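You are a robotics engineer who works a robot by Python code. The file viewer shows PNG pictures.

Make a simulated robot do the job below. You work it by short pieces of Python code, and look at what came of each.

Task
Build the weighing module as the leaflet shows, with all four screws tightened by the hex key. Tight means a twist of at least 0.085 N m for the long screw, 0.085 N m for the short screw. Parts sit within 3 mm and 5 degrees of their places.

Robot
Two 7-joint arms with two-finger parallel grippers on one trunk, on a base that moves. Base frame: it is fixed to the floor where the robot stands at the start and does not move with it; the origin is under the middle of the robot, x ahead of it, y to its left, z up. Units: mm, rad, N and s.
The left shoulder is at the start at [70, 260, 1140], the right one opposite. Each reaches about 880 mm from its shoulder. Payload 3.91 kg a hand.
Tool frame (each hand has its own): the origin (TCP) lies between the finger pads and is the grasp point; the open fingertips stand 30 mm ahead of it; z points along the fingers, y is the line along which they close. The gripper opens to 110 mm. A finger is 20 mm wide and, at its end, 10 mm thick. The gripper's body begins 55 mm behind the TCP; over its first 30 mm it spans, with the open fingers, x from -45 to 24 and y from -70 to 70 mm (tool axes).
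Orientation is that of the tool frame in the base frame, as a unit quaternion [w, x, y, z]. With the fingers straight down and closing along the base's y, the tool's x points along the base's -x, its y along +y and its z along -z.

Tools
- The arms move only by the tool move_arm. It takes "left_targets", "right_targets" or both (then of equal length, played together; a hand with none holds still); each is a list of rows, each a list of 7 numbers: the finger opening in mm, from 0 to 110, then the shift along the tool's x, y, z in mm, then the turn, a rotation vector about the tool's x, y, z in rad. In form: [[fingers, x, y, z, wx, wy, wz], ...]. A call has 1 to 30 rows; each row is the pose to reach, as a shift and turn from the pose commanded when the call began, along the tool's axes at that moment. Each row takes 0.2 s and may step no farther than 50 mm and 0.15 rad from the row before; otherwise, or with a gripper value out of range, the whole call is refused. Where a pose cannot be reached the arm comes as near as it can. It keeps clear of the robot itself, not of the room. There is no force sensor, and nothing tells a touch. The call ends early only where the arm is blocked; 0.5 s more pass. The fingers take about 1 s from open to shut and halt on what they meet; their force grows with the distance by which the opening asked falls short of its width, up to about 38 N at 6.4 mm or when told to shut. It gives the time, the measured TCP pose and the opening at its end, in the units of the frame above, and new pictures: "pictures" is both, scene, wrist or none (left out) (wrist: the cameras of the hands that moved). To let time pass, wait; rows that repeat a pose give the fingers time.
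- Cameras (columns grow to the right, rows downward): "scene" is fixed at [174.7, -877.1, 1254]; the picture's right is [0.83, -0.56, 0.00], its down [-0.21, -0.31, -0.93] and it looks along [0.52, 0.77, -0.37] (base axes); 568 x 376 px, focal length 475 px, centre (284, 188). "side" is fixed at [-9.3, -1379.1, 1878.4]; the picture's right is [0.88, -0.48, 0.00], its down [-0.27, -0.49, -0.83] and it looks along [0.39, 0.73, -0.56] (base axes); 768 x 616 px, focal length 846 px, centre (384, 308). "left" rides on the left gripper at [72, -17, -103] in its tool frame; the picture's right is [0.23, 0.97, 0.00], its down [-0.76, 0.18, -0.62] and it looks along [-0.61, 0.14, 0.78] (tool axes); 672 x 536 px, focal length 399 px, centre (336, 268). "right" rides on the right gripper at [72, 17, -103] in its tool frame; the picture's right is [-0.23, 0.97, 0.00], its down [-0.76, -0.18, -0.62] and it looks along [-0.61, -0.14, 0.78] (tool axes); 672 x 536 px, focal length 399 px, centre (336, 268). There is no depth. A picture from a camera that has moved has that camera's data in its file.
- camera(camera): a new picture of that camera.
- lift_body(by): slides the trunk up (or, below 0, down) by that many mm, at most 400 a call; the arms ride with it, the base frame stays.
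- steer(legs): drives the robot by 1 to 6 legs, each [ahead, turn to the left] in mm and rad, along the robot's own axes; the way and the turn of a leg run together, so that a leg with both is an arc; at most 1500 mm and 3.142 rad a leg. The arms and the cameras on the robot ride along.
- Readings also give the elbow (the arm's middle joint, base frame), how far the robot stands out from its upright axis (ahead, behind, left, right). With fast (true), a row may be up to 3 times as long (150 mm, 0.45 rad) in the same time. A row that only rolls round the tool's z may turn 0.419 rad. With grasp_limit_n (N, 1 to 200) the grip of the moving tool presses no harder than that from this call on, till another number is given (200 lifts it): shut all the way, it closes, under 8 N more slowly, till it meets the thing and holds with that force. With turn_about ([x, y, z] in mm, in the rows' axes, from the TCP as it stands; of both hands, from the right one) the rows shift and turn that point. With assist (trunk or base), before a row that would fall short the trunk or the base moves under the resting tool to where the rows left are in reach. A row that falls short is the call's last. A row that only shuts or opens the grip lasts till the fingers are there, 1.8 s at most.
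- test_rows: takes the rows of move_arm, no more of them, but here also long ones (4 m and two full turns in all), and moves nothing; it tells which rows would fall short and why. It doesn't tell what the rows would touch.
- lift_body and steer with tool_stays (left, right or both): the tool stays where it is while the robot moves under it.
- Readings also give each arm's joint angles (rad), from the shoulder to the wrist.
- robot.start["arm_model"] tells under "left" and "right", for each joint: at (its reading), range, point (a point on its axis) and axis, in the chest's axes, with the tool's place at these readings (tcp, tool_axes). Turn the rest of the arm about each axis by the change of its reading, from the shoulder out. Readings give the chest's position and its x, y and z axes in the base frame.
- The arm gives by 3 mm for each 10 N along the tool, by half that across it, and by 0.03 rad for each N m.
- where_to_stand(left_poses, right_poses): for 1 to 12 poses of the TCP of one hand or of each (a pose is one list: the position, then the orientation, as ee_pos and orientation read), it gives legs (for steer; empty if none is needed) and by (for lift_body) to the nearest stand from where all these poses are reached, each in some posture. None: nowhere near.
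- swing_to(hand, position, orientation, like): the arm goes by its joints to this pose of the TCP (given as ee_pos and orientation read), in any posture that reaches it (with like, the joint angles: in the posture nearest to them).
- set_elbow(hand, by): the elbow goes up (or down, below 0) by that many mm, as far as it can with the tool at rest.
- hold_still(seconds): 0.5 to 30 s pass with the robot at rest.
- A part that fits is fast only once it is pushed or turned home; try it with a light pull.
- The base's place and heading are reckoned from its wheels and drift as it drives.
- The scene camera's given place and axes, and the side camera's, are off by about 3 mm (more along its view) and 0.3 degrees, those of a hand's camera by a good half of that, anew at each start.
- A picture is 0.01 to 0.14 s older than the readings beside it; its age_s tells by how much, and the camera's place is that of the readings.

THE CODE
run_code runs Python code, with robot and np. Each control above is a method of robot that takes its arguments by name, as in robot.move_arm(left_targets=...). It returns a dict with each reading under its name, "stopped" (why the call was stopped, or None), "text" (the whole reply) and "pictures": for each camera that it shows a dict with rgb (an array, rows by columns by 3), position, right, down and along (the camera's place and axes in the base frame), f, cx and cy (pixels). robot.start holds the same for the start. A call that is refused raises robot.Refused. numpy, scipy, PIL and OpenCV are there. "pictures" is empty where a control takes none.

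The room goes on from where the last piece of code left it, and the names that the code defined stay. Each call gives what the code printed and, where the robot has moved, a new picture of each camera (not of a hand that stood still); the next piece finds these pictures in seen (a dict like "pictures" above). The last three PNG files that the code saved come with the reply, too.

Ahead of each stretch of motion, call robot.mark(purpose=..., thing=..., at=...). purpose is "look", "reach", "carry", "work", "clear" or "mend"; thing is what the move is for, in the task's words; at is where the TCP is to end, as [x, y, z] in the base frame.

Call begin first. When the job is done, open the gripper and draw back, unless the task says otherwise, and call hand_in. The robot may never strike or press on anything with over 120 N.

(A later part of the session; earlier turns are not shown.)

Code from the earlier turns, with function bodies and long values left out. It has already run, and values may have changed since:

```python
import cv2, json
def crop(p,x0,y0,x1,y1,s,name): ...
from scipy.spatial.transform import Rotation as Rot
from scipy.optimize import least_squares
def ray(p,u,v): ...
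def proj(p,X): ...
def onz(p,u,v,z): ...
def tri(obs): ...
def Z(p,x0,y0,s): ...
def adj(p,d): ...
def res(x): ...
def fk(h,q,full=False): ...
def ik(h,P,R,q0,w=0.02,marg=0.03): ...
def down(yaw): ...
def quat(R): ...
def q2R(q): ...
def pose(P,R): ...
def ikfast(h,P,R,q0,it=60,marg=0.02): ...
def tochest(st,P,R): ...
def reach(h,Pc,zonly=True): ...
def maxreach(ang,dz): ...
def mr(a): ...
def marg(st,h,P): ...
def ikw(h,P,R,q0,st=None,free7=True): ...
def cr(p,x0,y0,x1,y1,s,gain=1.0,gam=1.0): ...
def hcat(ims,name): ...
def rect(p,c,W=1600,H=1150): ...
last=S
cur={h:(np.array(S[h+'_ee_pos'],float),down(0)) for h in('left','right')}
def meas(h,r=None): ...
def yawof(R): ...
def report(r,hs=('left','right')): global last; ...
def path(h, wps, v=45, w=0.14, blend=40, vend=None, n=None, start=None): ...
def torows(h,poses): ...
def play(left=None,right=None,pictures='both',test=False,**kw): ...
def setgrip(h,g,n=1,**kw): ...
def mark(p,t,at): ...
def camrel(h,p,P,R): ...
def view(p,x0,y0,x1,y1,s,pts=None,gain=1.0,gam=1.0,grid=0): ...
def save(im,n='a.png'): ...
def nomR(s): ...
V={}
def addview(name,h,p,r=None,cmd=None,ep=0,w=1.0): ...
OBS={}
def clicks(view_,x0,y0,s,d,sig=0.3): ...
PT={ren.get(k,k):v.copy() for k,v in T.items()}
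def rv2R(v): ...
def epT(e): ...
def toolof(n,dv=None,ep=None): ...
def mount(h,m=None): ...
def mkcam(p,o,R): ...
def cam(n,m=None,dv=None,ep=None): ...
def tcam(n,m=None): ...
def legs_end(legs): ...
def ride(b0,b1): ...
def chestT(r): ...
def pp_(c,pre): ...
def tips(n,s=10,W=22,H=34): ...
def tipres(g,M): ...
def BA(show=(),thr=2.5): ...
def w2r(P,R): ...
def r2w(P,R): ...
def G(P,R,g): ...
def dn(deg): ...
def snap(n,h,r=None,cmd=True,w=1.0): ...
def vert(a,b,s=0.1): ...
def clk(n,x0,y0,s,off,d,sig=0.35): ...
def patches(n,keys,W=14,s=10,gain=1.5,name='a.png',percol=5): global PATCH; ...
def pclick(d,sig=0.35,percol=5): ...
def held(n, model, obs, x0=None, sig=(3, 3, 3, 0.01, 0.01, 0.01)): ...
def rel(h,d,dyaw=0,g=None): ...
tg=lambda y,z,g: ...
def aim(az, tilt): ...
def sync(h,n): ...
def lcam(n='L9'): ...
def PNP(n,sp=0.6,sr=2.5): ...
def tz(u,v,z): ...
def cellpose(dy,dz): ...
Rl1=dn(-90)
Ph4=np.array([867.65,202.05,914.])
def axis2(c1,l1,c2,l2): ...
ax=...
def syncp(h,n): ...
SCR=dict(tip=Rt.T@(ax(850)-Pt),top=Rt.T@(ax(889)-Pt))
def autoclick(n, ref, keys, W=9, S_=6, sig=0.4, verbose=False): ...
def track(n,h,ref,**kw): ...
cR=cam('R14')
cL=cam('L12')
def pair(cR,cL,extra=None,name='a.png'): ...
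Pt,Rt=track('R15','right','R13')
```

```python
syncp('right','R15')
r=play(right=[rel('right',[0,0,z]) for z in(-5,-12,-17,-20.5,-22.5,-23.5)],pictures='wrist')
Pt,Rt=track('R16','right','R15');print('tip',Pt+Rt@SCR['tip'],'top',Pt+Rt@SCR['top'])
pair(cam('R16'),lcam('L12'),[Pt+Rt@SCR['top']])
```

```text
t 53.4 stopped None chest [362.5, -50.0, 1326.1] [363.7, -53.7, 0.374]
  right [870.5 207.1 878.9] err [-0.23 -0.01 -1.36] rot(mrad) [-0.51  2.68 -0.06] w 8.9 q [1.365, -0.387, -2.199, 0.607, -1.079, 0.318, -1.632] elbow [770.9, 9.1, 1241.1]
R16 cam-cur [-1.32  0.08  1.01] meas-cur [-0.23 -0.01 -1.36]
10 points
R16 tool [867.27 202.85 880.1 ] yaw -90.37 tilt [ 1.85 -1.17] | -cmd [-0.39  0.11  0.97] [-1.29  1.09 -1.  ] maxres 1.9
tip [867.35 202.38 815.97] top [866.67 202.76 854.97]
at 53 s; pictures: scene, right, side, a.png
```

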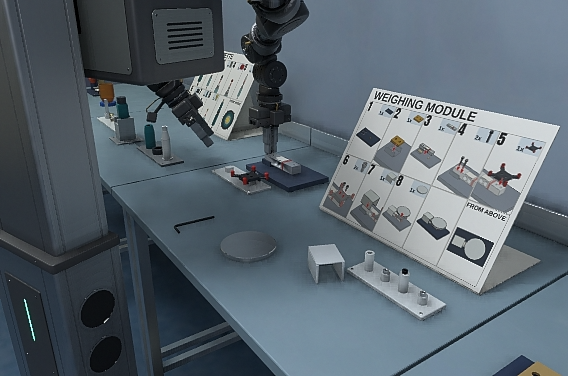

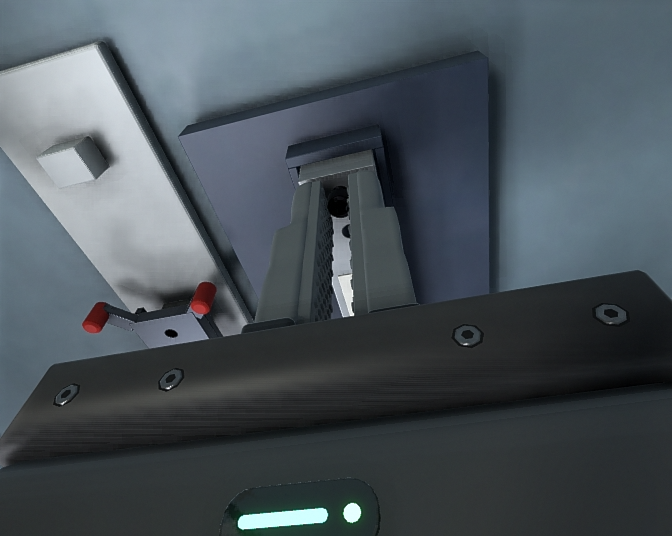

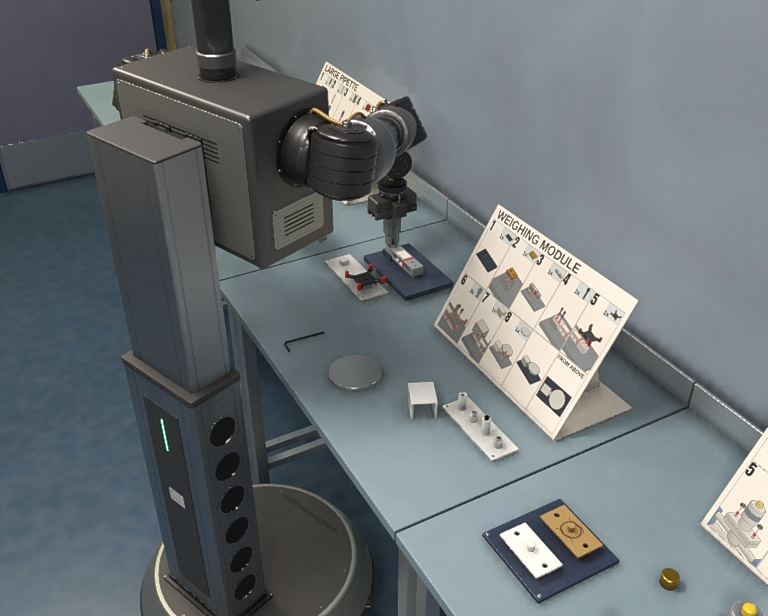

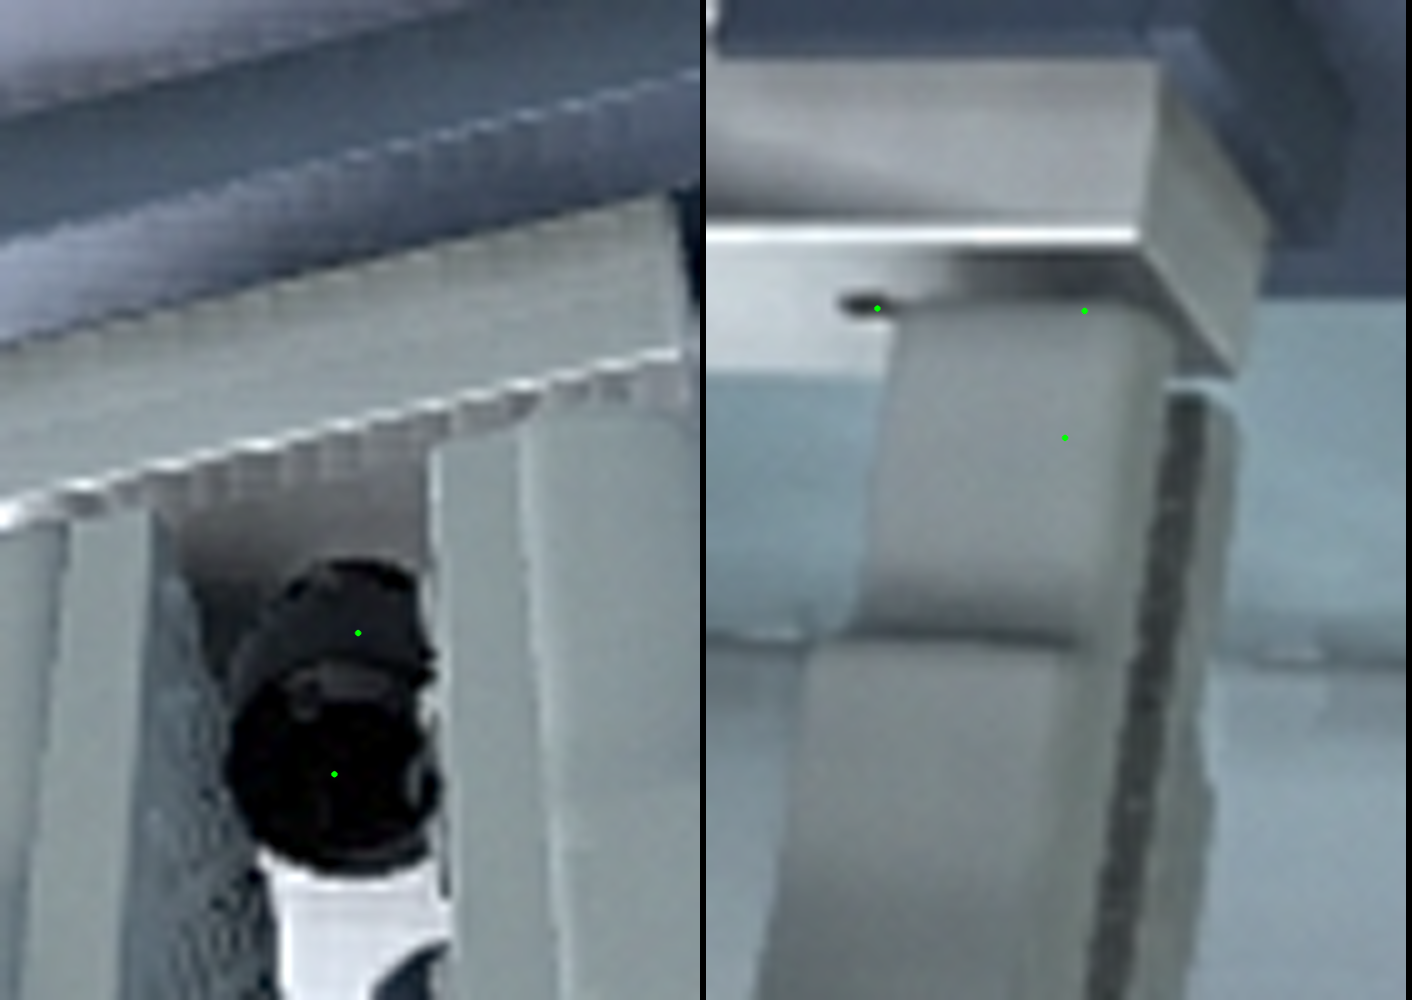

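```python
syncp('right','R16')
Pl2=np.array([711.8,-439.45,871.3])
mark('clear','long screw',rel('right',[0,-10,30])[0])
r=play(right=[rel('right',[0,0,0],0,20),rel('right',[0,0,0],0,24),rel('right',[0,0,6],0,24),rel('right',[-1,-8,22],0,24),rel('right',[-2,-14,28],0,24)],pictures='wrist')
Pt,Rt=track('R17','right','R15');track('L13','left','L11')
cR=cam('R17');cL=cam('L13')
X=np.array([[867.55,202.4,z] for z in(843.7,855)])
hcat([view(cR,300,100,370,200,10,proj(cR,X),gain=3,gam=0.7),view(cL,280,205,350,305,10,proj(cL,X),gain=1.4)],'a.png')
```

```text
t 55.1 stopped None chest [362.8, -49.5, 1326.0] [363.7, -53.7, 0.374]
  right [868.7 192.5 906.1] err [ 0.25 -0.69 -3.13] rot(mrad) [-0.51 -0.15 -0.06] w 23.9 q [1.443, -0.276, -2.086, 0.855, -1.119, 0.208, -1.557] elbow [804.3, -19.0, 1263.1]
R17 cam-cur [ 0.05 -2.53 -1.15] meas-cur [ 0.25 -0.69 -3.13]
10 points
R17 tool [865.76 187.9  906.04] yaw -90.36 tilt [ 0.38 -2.6 ] | -cmd [ 0.48 -0.95 -2.06] [-2.73  2.56 -0.8 ] maxres 2.6
L13 cam-cur [-0.32 -1.38  1.68] meas-cur [-0.02  0.78  0.39]
13 points
L13 tool [701.26 274.08 917.77] yaw -26.99 tilt [ 514.18 -257.52] | -cmd [-0.28 -0.24  0.67] [-0.42 -0.54  0.2 ] maxres 2.4
at 55 s; pictures: scene, right, side, a.png
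```

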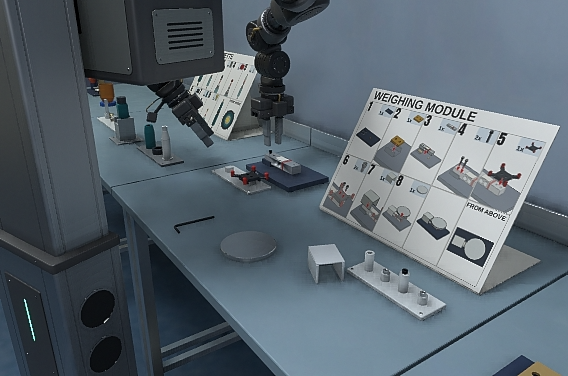

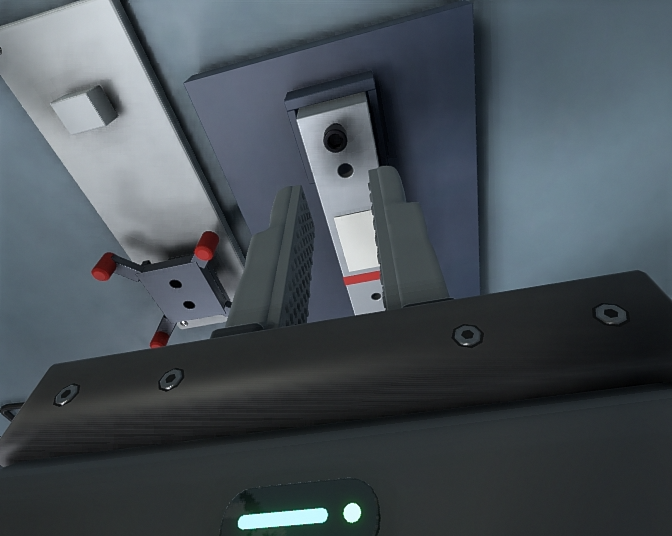

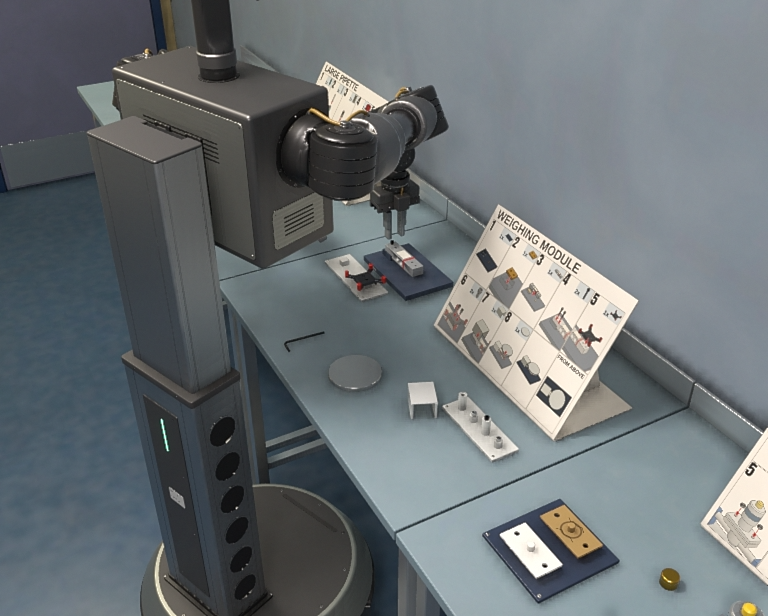

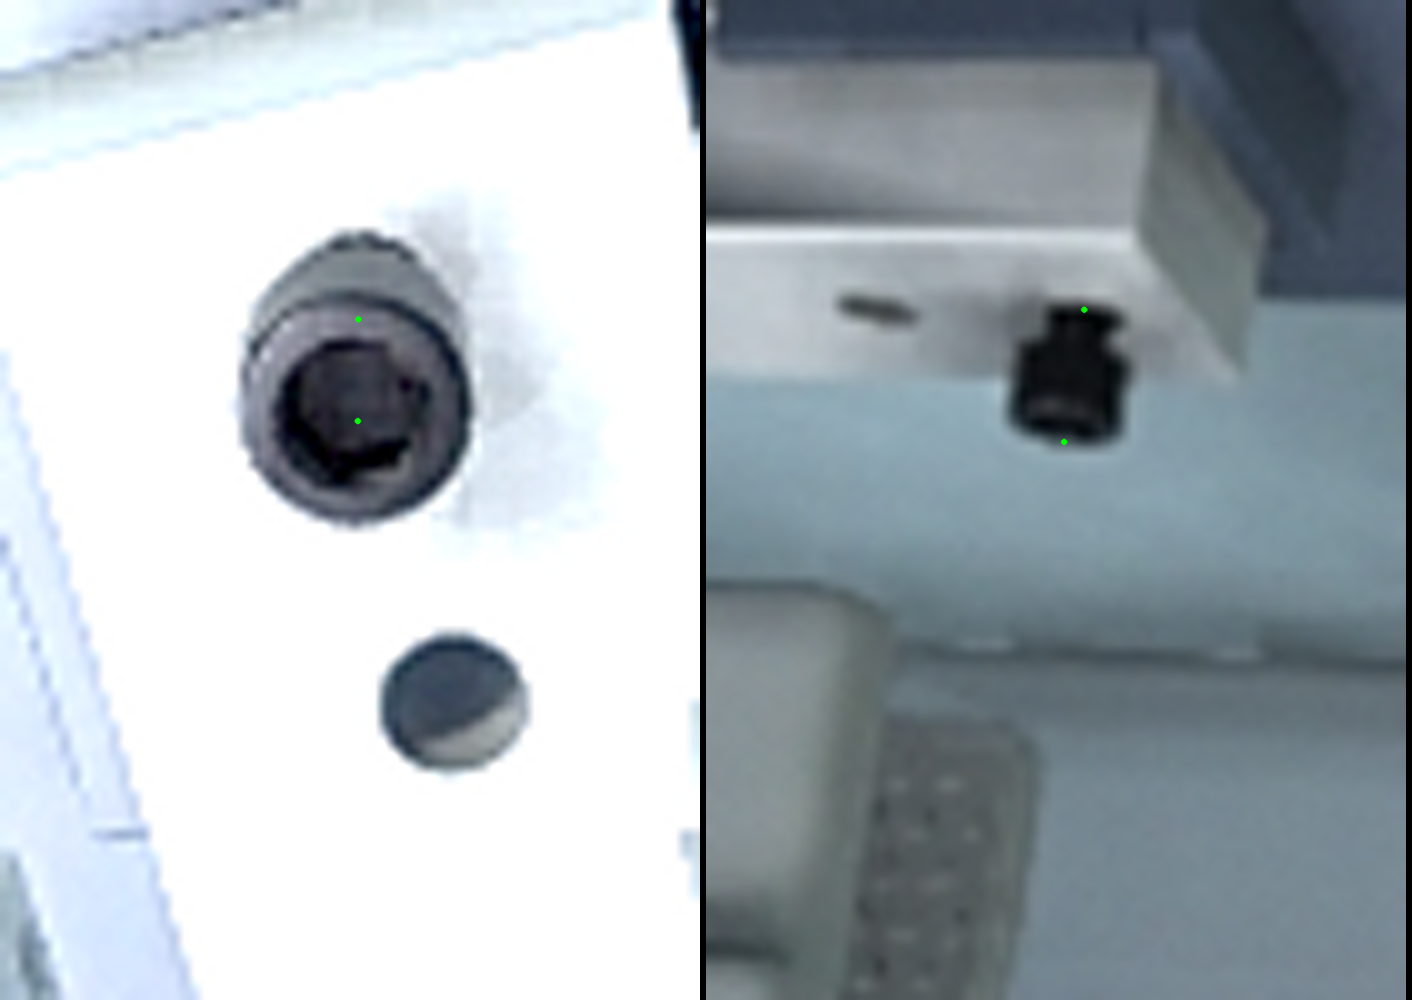

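```python
def headtop(cR,uvR,cL,uvL): return tri([(cR,*uvR),(cL,*uvL)])
print(headtop(cR,(300+35.5,100+41.0),cL,(280+(1064-706)/10,205+42.4)))
syncp('right','R17')
mark('reach','long screw',w2r(Pl2,Rl1)[0])
pp=path('right',[G([765,-60,930],Rl1,24),G(Pl2+[0,25,45],Rl1,22),G(Pl2+[0,0,12],Rl1,22)],v=45,blend=50)
r=play(right=pp)
Pt,Rt=track('R18','right','R11');cR=cam('R18')
save(view(cR,280,100,420,330,5,pp_(cR,('long','short','rack','cover')),gain=1.3),'a.png')
```

```text
(array([867.4 , 202.29, 853.52]), array([-0.  ,  0.05,  0.1 , -0.02]))
t 59.2 stopped None chest [364.2, -48.5, 1324.4] [363.7, -53.7, 0.374]
  right [ 721.  -437.8  885.9] err [ 1.66 -1.65  1.65] rot(mrad) [-3.2   2.55  2.94] w 22.9 q [1.26, 1.597, -2.159, 2.241, -0.794, -0.501, -2.344] elbow [669.0, -615.6, 1303.4]
R18 cam-cur [ 1.22 -0.93  2.01] meas-cur [ 1.66 -1.65  1.65]
Traceback (most recent call last):
  File "code70", line 8, in <module>
    Pt,Rt=track('R18','right','R11');cR=cam('R18')
          ~~~~~^^^^^^^^^^^^^^^^^^^^^
  File "code66", line 30, in track
    r=least_squares(lambda d:np.concatenate([((proj(cam(n,dv=d),np.array([PT[k] for k in got]))-np.array([OBS[(n,k)][:2] for k in got]))/0.4).ravel(),d/np.array([.8]*3+[4]*3)]),np.zeros(6))
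  File "code66", line 30, in <lambda>
    r=least_squares(lambda d:np.concatenate([((proj(cam(n,dv=d),np.array([PT[k] for k in got]))-np.array([OBS[(n,k)][:2] for k in got]))/0.4).ravel(),d/np.array([.8]*3+[4]*3)]),np.zeros(6))
                                               ~~~~^^^^^^^^^^^^^^^^^^^^^^^^^^^^^^^^^^^^^^^^^^^^
  File "code4", line 9, in proj
    d=np.array(X,float)-np.array(p['position'])
      ~~~~~~~~~~~~~~~~~^~~~~~~~~~~~~~~~~~~~~~~~
ValueError: operands could not be broadcast together with shapes (0,) (3,)
at 59 s; pictures: scene, right, side
```

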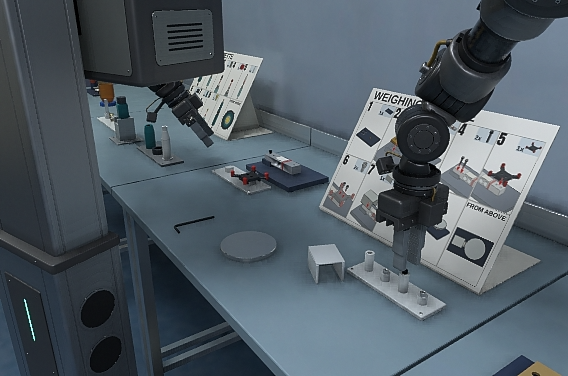

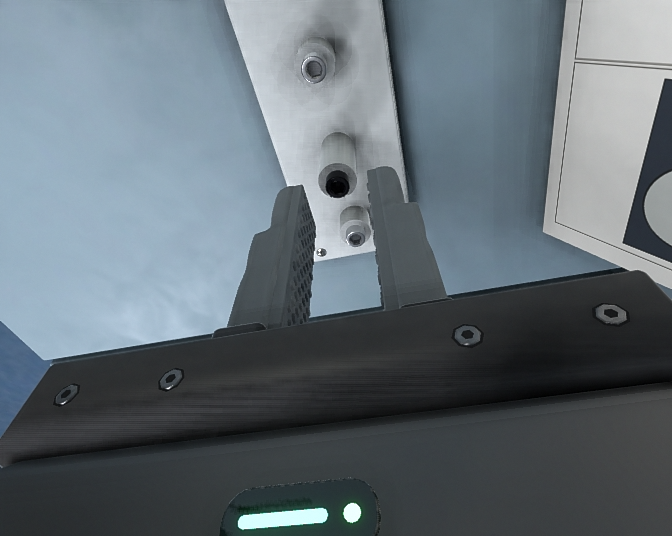

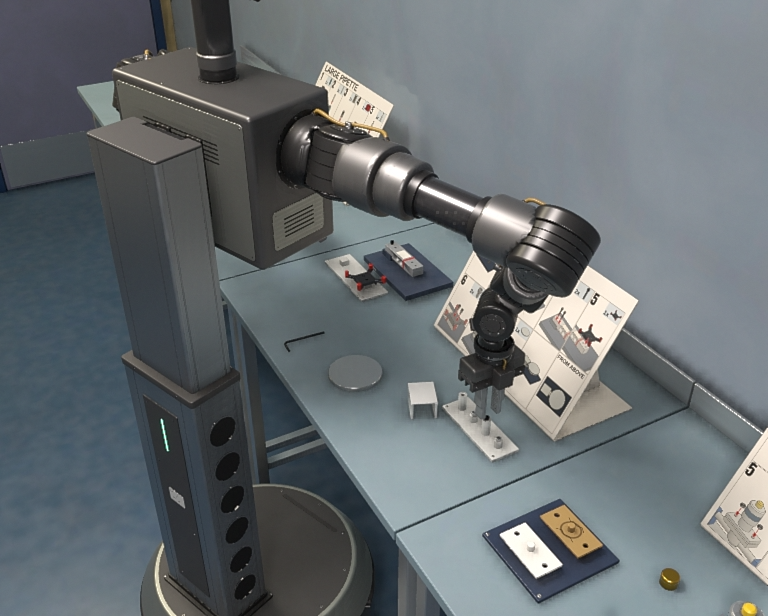

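```python
patches('R18',['short1','long2','short2','rack hole'],percol=4,name='a.png')
```

```text
at 59 s; pictures: a.png
```

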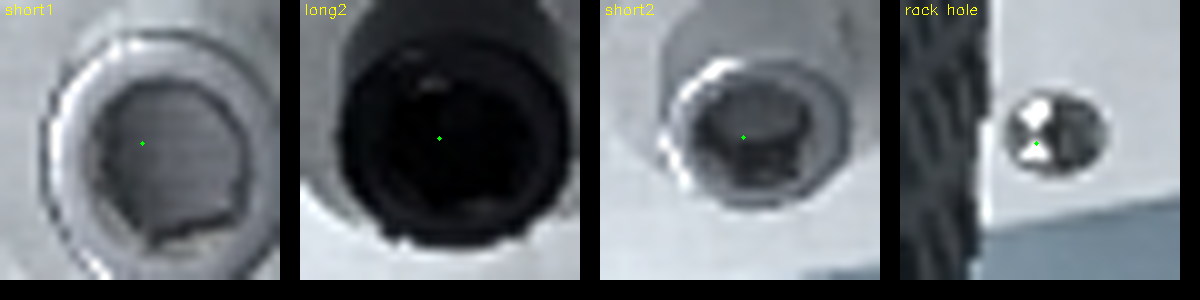

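```python
pclick({'short1':(168,166),'long2':(456,146),'short2':(757,135),'rack hole':(1056,135)},0.4,4)
Pt,Rt=PNP('R18',0.8,4);syncp('right','R18')
r=play(right=[G(Pl2+[0,0,5],Rl1,20),G(Pl2+[0,0,1],Rl1,20),G(Pl2,Rl1,20),G(Pl2,Rl1,0)],pictures='wrist')
if last['right_gripper_width']>11: r=setgrip('right',0,pictures='wrist')
snap('R18g','right')
Ph3=np.array([867.6,184.4,915.])
pp=[rel('right',[0,0,z]) for z in(6,20,36,46)]
pp+=path('right',[rel('right',[2,15,54]),G([765,-60,945],Rl1,0),G(Ph3+[-5,-15,24],Rl1,0),G(Ph3,Rl1,0)],v=45,blend=30,start=pp[-1][:2])
rt_=play(right=pp,test=True)
mark('carry','long screw',w2r(Ph3-[0,0,35],Rl1)[0])
if 'every row' in rt_['text'] and 7<last['right_gripper_width']<11:
    r=play(right=pp)
    Pt,Rt=track('R19','right','R13');track('L14','left','L11')
    cR=cam('R19');cL=cam('L14')
    pair(cR,cL,[Pt+Rt@SCR['tip'],Pt+Rt@SCR['top']])
```

```text
R18 tool [ 712.88 -439.5   886.5 ] yaw -89.82 tilt [-6.78 -7.84] | -cmd [ 1.08 -0.05  3.2 ] [-7.83  6.8   3.15] maxres 1.1
t 60.6 stopped None chest [364.6, -48.5, 1324.4] [363.7, -53.7, 0.374]
  right [ 719.1 -436.5  869.3] err [-0.24 -0.35 -2.95] rot(mrad) [-3.2   2.56  1.53] w 15.7 q [1.218, 1.559, -2.189, 2.203, -0.71, -0.513, -2.374] elbow [679.5, -610.2, 1297.1]
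t 60.9 stopped None chest [364.6, -48.6, 1324.4] [363.7, -53.7, 0.374]
  right [ 719.1 -436.5  869.3] err [-0.24 -0.35 -2.95] rot(mrad) [-3.2   2.56  1.53] w 15.7 q [1.218, 1.559, -2.189, 2.203, -0.71, -0.513, -2.374] elbow [679.5, -610.2, 1297.1]
R18g cam-cur [-0.31 -1.41 -1.68] meas-cur [-0.24 -0.35 -2.95]
20 rows: every row is in reach
at 61 s; pictures: scene, right, side
```

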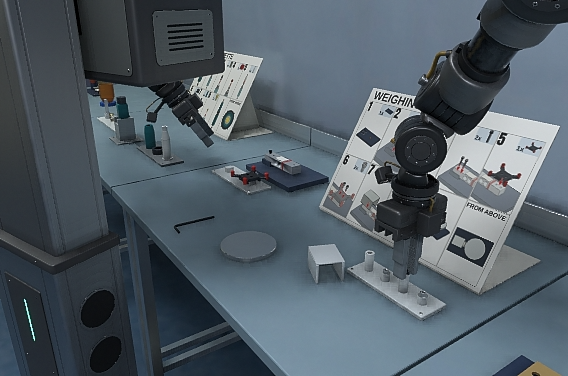

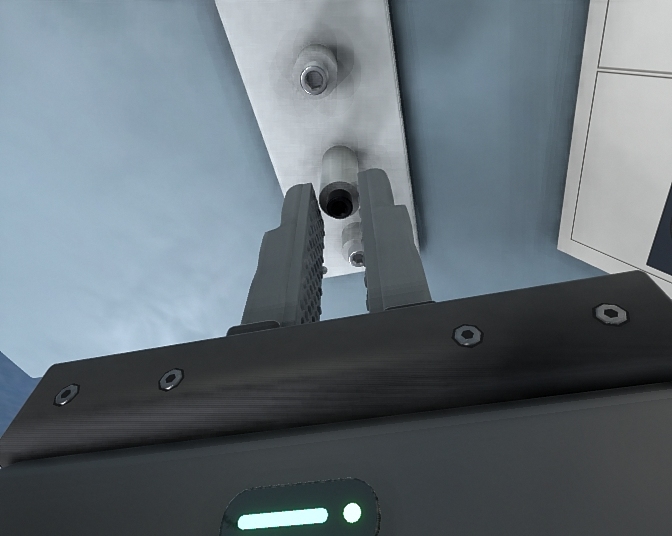

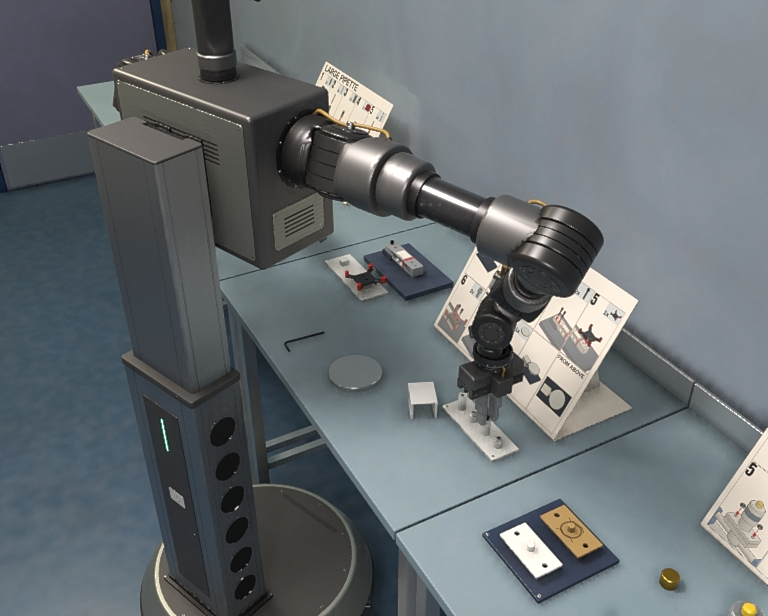

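```python
mark('mend','long screw',rel('right',[0,0,2.4])[0])
a=rel('right',[0,0.5,2.3],0,20)
r=play(right=[rel('right',[0,0,0],0,20),rel('right',[0,0,0],0,20),a,a],pictures='wrist')
snap('R18h','right',cmd=False);cR=cam('R18h')
hcat([view(cR,290,140,390,240,8,None,gain=1.6),view(cam('R12'),290,140,390,240,8,None,gain=1.6)],'a.png')
```

```text
t 62.3 stopped None chest [364.5, -48.5, 1324.4] [363.7, -53.7, 0.374]
  right [ 718.7 -437.4  872.1] err [-0.64 -1.75 -2.45] rot(mrad) [-3.2   2.55  2.94] w 19.9 q [1.222, 1.566, -2.183, 2.21, -0.721, -0.513, -2.368] elbow [677.7, -609.6, 1300.2]
R18h cam-cur [-0.76 -1.65 -1.88] meas-cur [-0.64 -1.75 -2.45]
at 62 s; pictures: scene, right, side, a.png
```

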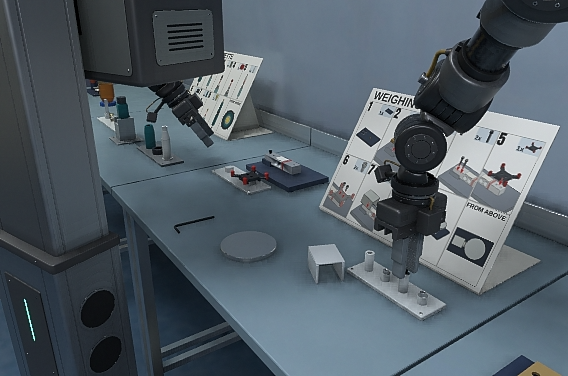

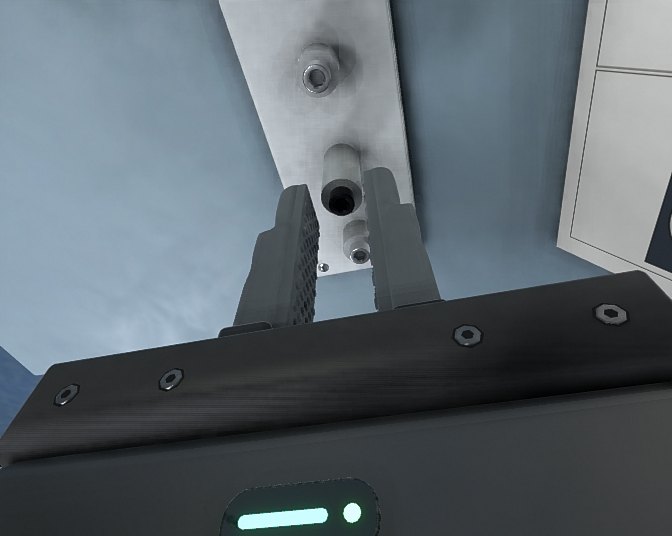

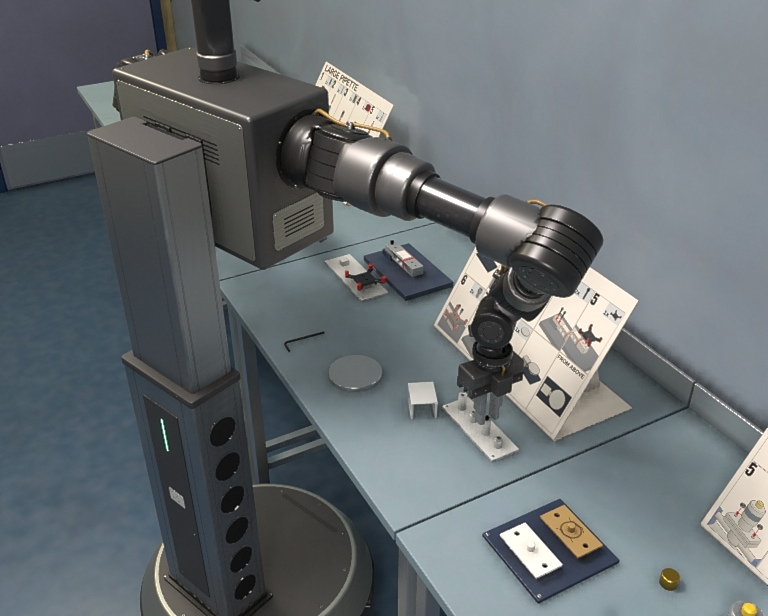

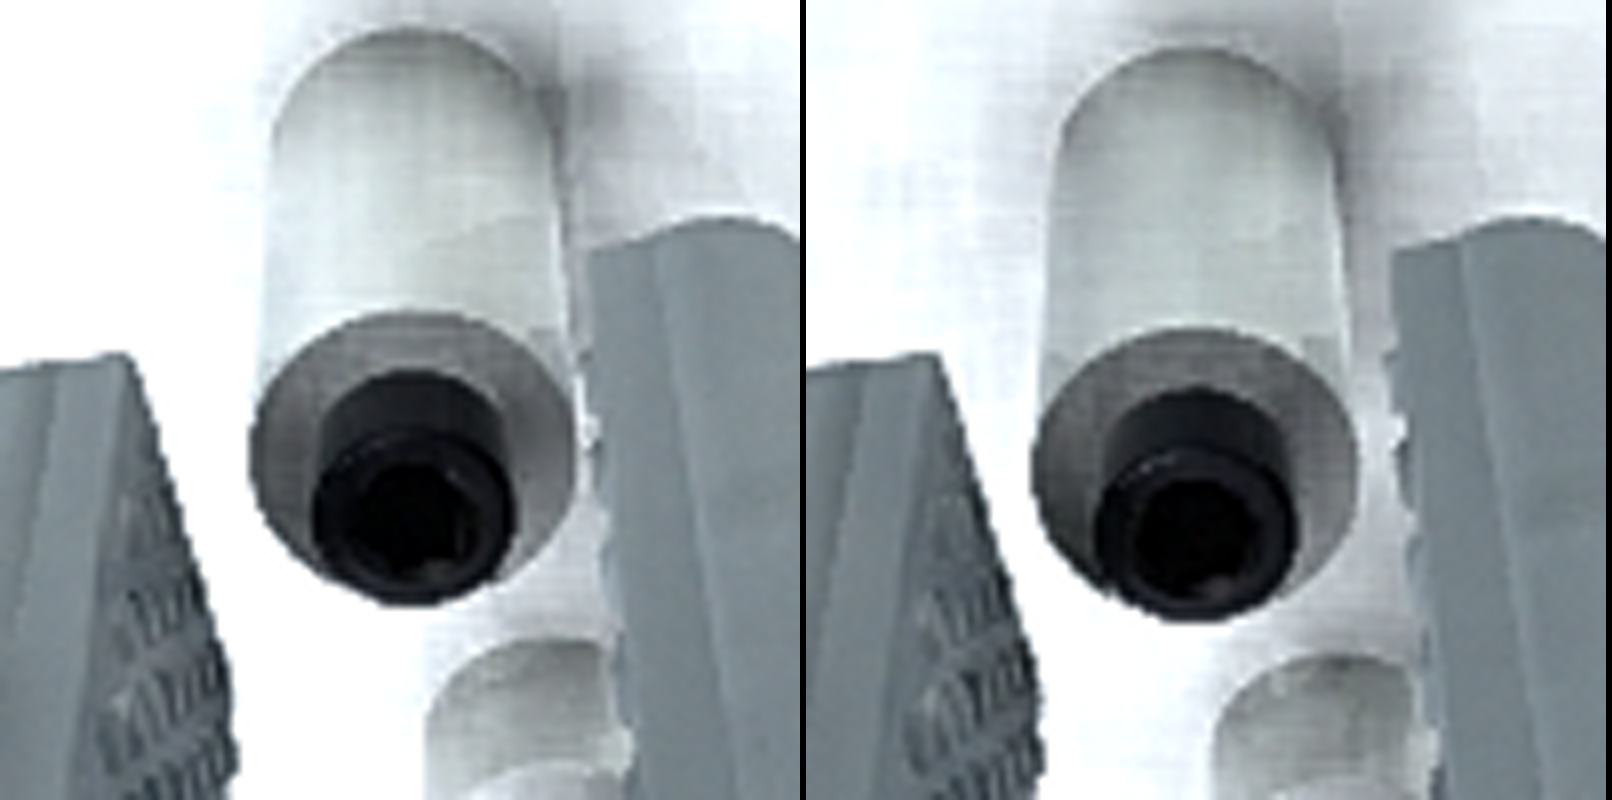

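```python
mark('reach','long screw',cur['right'][0])
r=setgrip('right',0,pictures='wrist')
a=V['R18h']['all'];cur['right']=((a[0]+a[1])/2,Rot.from_rotvec([-0.001,0.0015,0.0015]).as_matrix()@cur['right'][1])
pp=[rel('right',[0,0,z]) for z in(6,20,36,46)]
pp+=path('right',[rel('right',[2,15,54]),G([765,-60,945],Rl1,0),G(Ph3+[-5,-15,24],Rl1,0),G(Ph3,Rl1,0)],v=45,blend=30,start=pp[-1][:2])
mark('carry','long screw',w2r(Ph3-[0,0,35],Rl1)[0])
if 7<last['right_gripper_width']<11:
    r=play(right=pp)
    Pt,Rt=track('R19','right','R13');track('L14','left','L11')
    cR=cam('R19');cL=cam('L14')
    pair(cR,cL,[Pt+Rt@SCR['tip'],Pt+Rt@SCR['top']])
```

```text
t 63.1 stopped None chest [364.6, -48.5, 1324.4] [363.7, -53.7, 0.374]
  right [ 718.9 -437.4  871.9] err [-0.44 -1.75 -2.65] rot(mrad) [-3.2   2.55  2.94] w 8.9 q [1.222, 1.566, -2.183, 2.21, -0.721, -0.513, -2.368] elbow [677.7, -609.6, 1300.2]
t 67.7 stopped None chest [364.2, -49.0, 1324.8] [363.7, -53.7, 0.374]
  right [870.7 191.6 918.5] err [-0.11  2.85  2.37] rot(mrad) [-0.36 -0.26  1.53] w 8.9 q [1.447, -0.265, -2.026, 0.855, -1.169, 0.18, -1.595] elbow [809.1, -21.9, 1268.7]
R19 cam-cur [-1.65  1.97  1.37] meas-cur [-0.11  2.85  2.37]
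9 points
R19 tool [867.2  187.51 916.54] yaw -89.91 tilt [-2.14 -1.63] | -cmd [-0.4   3.11  1.54] [-1.63  2.14  1.59] maxres 1.7
L14 cam-cur [-0.13 -1.59  1.77] meas-cur [0.18 0.58 0.59]
13 points
L14 tool [701.37 274.03 917.79] yaw -27.01 tilt [ 514.37 -257.65] | -cmd [-0.16 -0.29  0.7 ] [-0.39 -0.87 -0.11] maxres 2.1
at 68 s; pictures: scene, right, side, a.png
```

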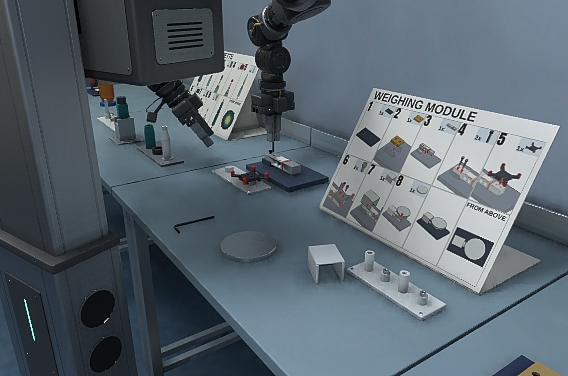

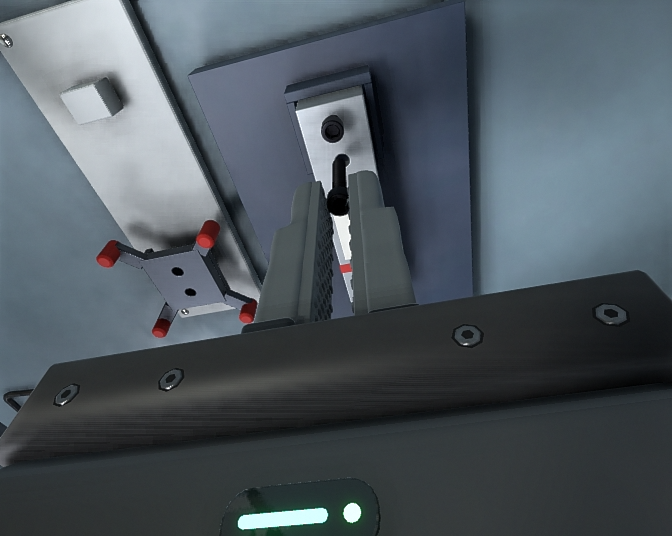

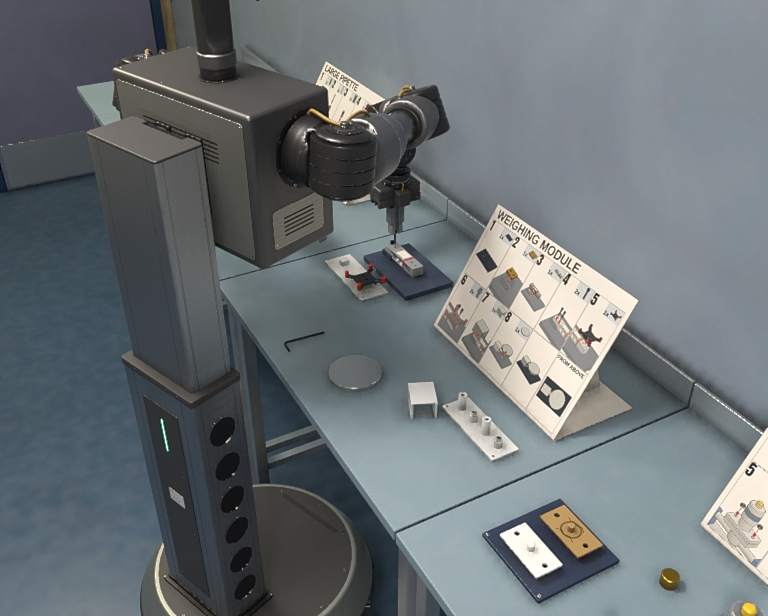

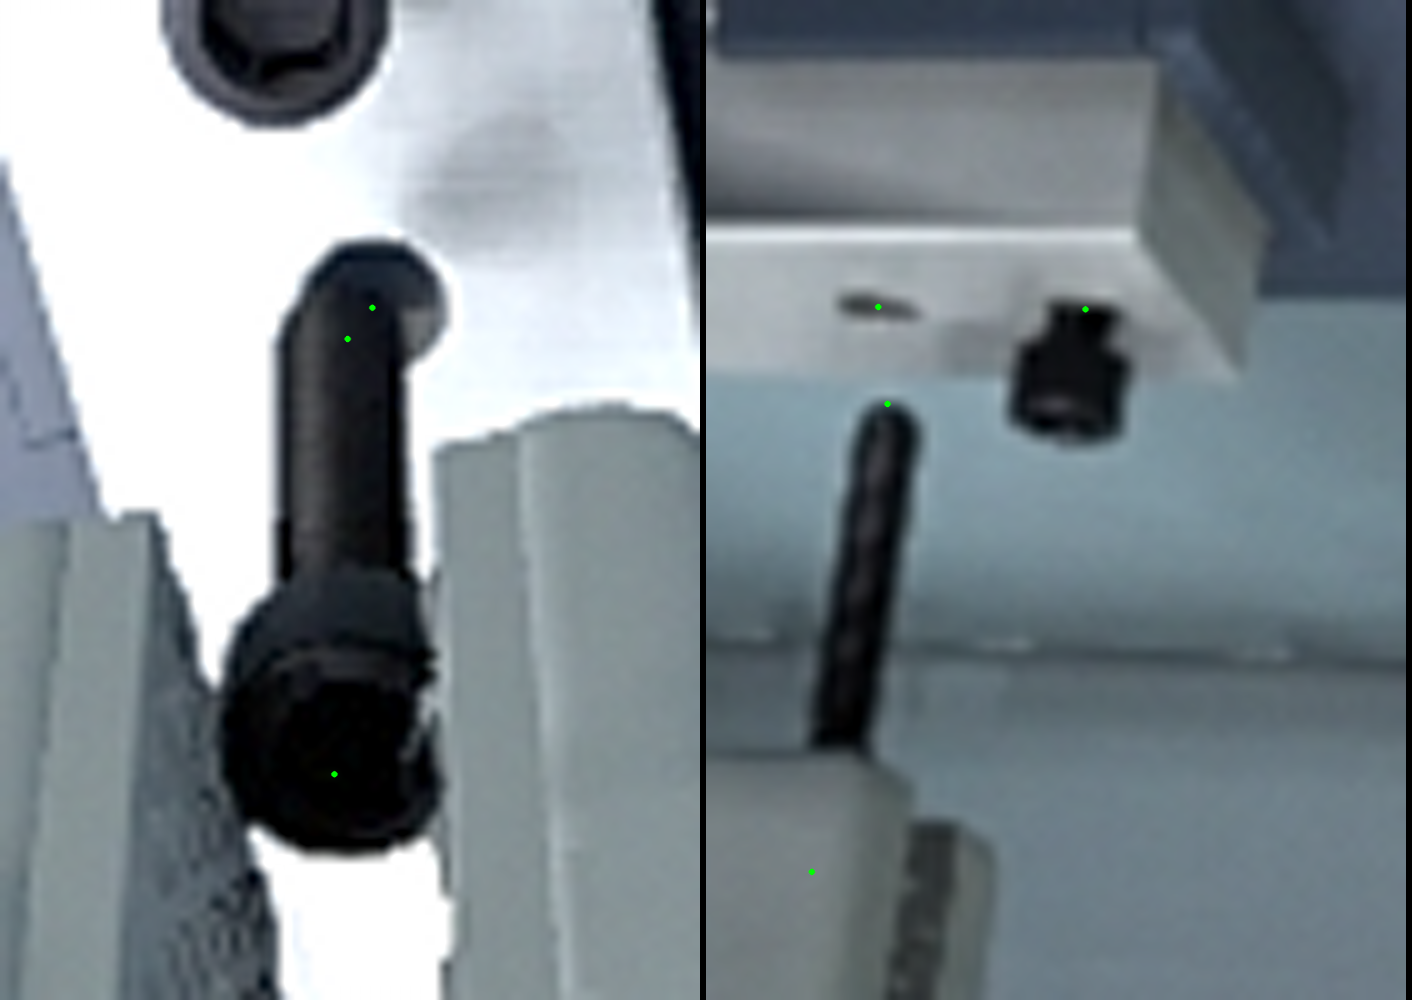

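```python
def scraxis(cR,cL,r1,r2,l1,l2,tipv):
    ax=axis2(cR,[(305+r1[0]/10,130+r1[1]/10),(305+r2[0]/10,130+r2[1]/10)],cL,[(280+(l1[0]-706)/10,205+l1[1]/10),(280+(l2[0]-706)/10,205+l2[1]/10)])
    zs=np.arange(835,875,0.1);v=np.array([proj(cL,ax(z))[1] for z in zs]);z=zs[np.abs(v-(205+tipv/10)).argmin()]
    return ax,z
ax,z=scraxis(cR,cL,(342,350),(331,755),(887,425),(839,745),403)
SCR=dict(tip=Rt.T@(ax(z)-Pt),top=Rt.T@(ax(z+39)-Pt));print(ax(z),ax(z+39),SCR)
hole=PT['C h3'][:2]*1.0
d=hole-ax(z)[:2];dz=845.6-z;print(d,dz)
r=play(right=[rel('right',[d[0]*0.7,d[1]*0.7,-0.6]),rel('right',[d[0],d[1]*0.92,dz*0.5]),rel('right',[d[0],d[1]*0.92,dz])],pictures='wrist')
Pt,Rt=track('R20','right','R19');print('tip',Pt+Rt@SCR['tip'],'top',Pt+Rt@SCR['top'])
track('L15','left','L11');pair(cam('R20'),cam('L15'),[Pt+Rt@SCR['tip']])
```

```text
[866.85 187.31 852.4 ] [866.51 188.07 891.4 ] {'tip': array([-0.1 , -0.21, 64.15]), 'top': array([ 0.6 , -0.63, 25.15])}
[ 0.82 -2.81] -6.800000000003934
t 68.7 stopped None chest [364.1, -48.8, 1324.8] [363.7, -53.7, 0.374]
  right [871.2 187.4 909.1] err [-0.44  1.23 -0.23] rot(mrad) [-0.36 -0.26  1.53] w 8.9 q [1.435, -0.258, -2.033, 0.853, -1.159, 0.173, -1.6] elbow [809.3, -24.7, 1260.8]
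R20 cam-cur [0.41 2.94 0.14] meas-cur [-0.44  1.23 -0.23]
9 points
R20 tool [868.22 184.08 908.92] yaw -89.9 tilt [-2.94 -1.53] | -cmd [-0.2   2.27  0.72] [-1.53  2.94  1.81] maxres 2.0
tip [867.82 183.89 844.78] top [867.51 184.65 883.78]
L15 cam-cur [-0.32 -1.28  1.67] meas-cur [-0.02  0.88  0.39]
14 points
L15 tool [701.39 274.13 917.63] yaw -26.97 tilt [ 513.71 -257.54] | -cmd [-0.14 -0.19  0.54] [-0.5   0.06  0.29] maxres 2.2
at 69 s; pictures: scene, right, side, a.png
```

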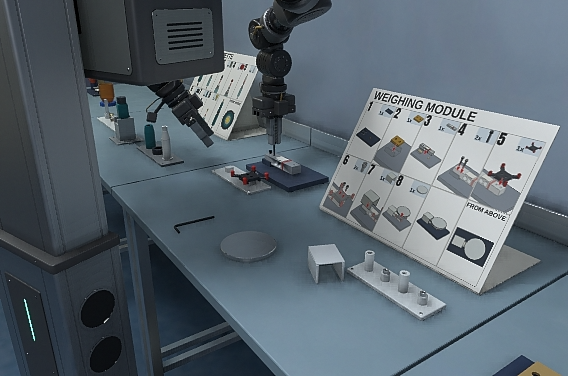

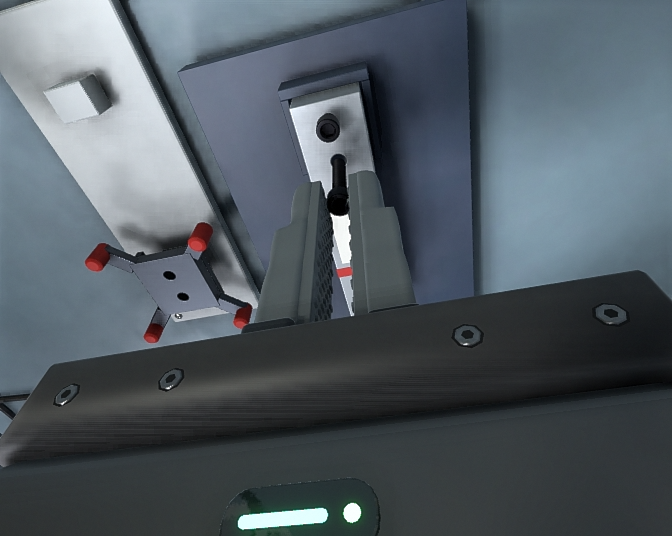

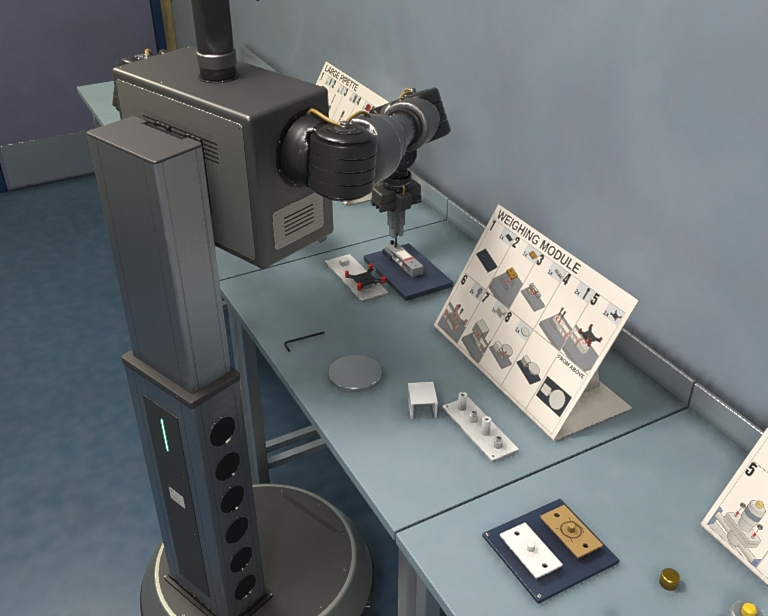

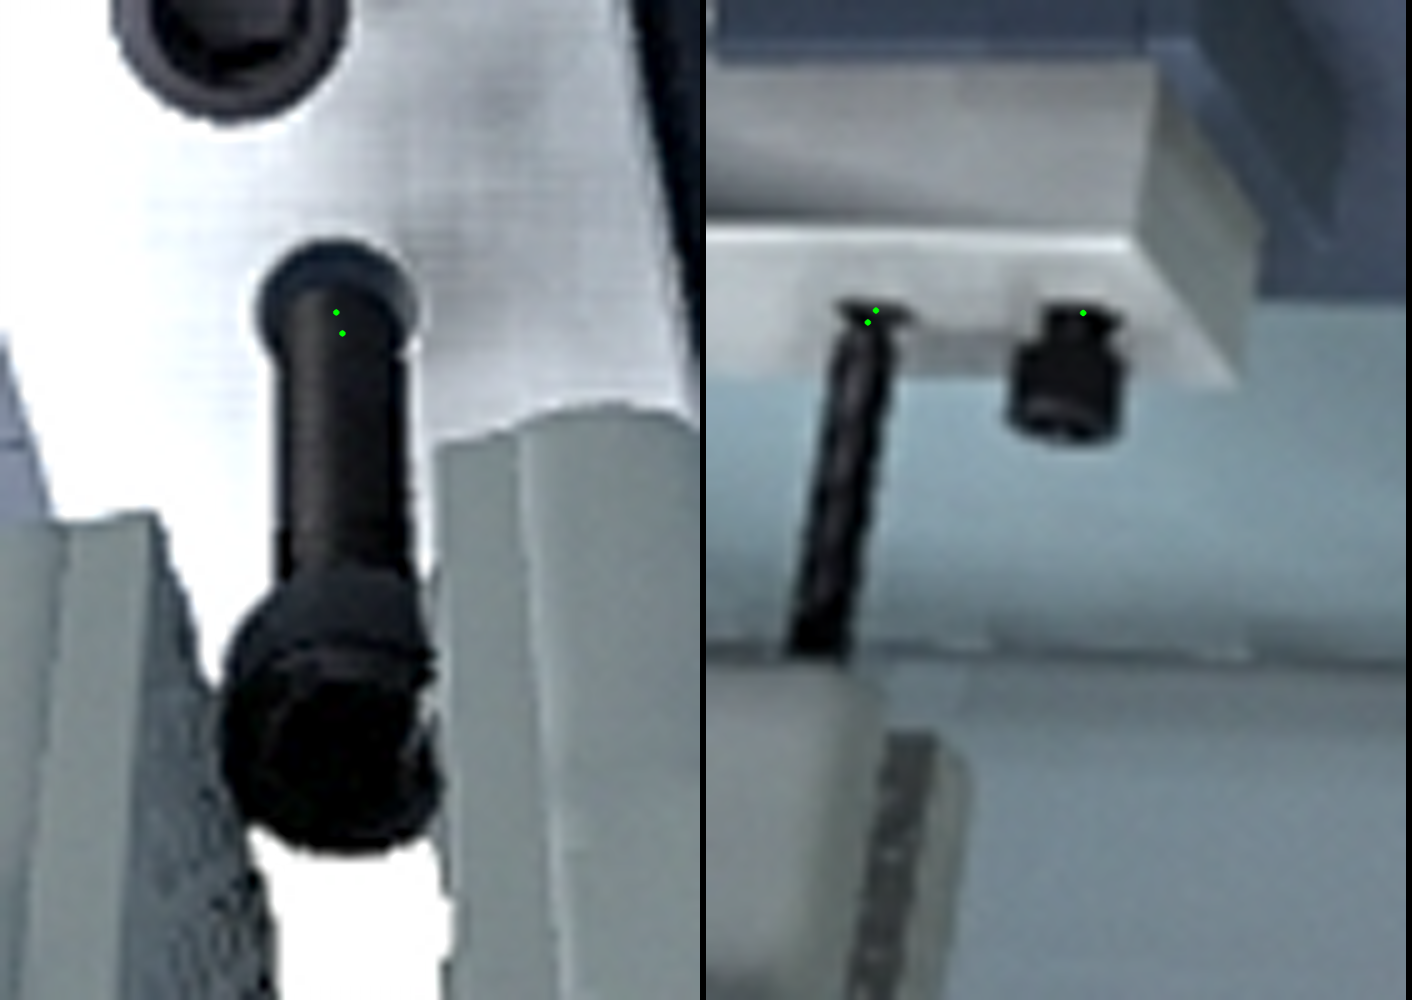

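```python
r=play(right=[rel('right',[-0.05,0.35,-1.5]),rel('right',[-0.05,0.35,-3.5]),rel('right',[-0.05,0.3,-6])],pictures='wrist')
Pt,Rt=track('R21','right','R19');tip=Pt+Rt@SCR['tip'];print('tip',tip)
tc=tcam('R21');a=V['R21']['p']['rgb'][165:215,325:355].astype(float);b=V['R20']['p']['rgb'][165:215,325:355].astype(float)
if tip[2]<840.5:
    dz=815.6-tip[2]
    r=play(right=[rel('right',[0,0,z]) for z in(-5,-12,-17,dz+2.5,dz+0.8,dz)],pictures='wrist')
    Pt,Rt=track('R22','right','R21');print('tip',Pt+Rt@SCR['tip'])
pair(cam('R22' if 'R22' in V else 'R21'),lcam('L15'),[Pt+Rt@SCR['top']])
```

```text
t 69.6 stopped None chest [364.2, -49.1, 1324.8] [363.7, -53.7, 0.374]
  right [871.5 187.8 903. ] err [-0.09  1.33 -0.33] rot(mrad) [1.05 1.16 1.53] w 8.9 q [1.422, -0.267, -2.044, 0.829, -1.15, 0.176, -1.611] elbow [805.2, -19.4, 1259.5]
R21 cam-cur [-0.45  3.78  0.79] meas-cur [-0.09  1.33 -0.33]
9 points
R21 tool [868.74 184.64 903.13] yaw -89.89 tilt [-1.65 -1.23] | -cmd [0.37 2.53 0.93] [-1.23  1.65  1.98] maxres 2.1
tip [868.42 184.46 838.99]
t 71.1 stopped None chest [363.7, -48.9, 1324.8] [363.7, -53.7, 0.374]
  right [870.5 188.  879.4] err [-1.08  1.52 -0.55] rot(mrad) [1.05 1.16 4.36] w 8.9 q [1.374, -0.29, -2.082, 0.761, -1.115, 0.185, -1.637] elbow [798.7, -17.0, 1242.5]
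R22 cam-cur [-0.78  1.94  1.27] meas-cur [-1.08  1.52 -0.55]
9 points
R22 tool [867.38 184.07 879.97] yaw -89.82 tilt [0.04 0.26] | -cmd [-0.99  1.96  1.16] [ 0.26 -0.04  3.11] maxres 2.6
tip [867.17 183.99 815.83]
at 71 s; pictures: scene, right, side, a.png
```

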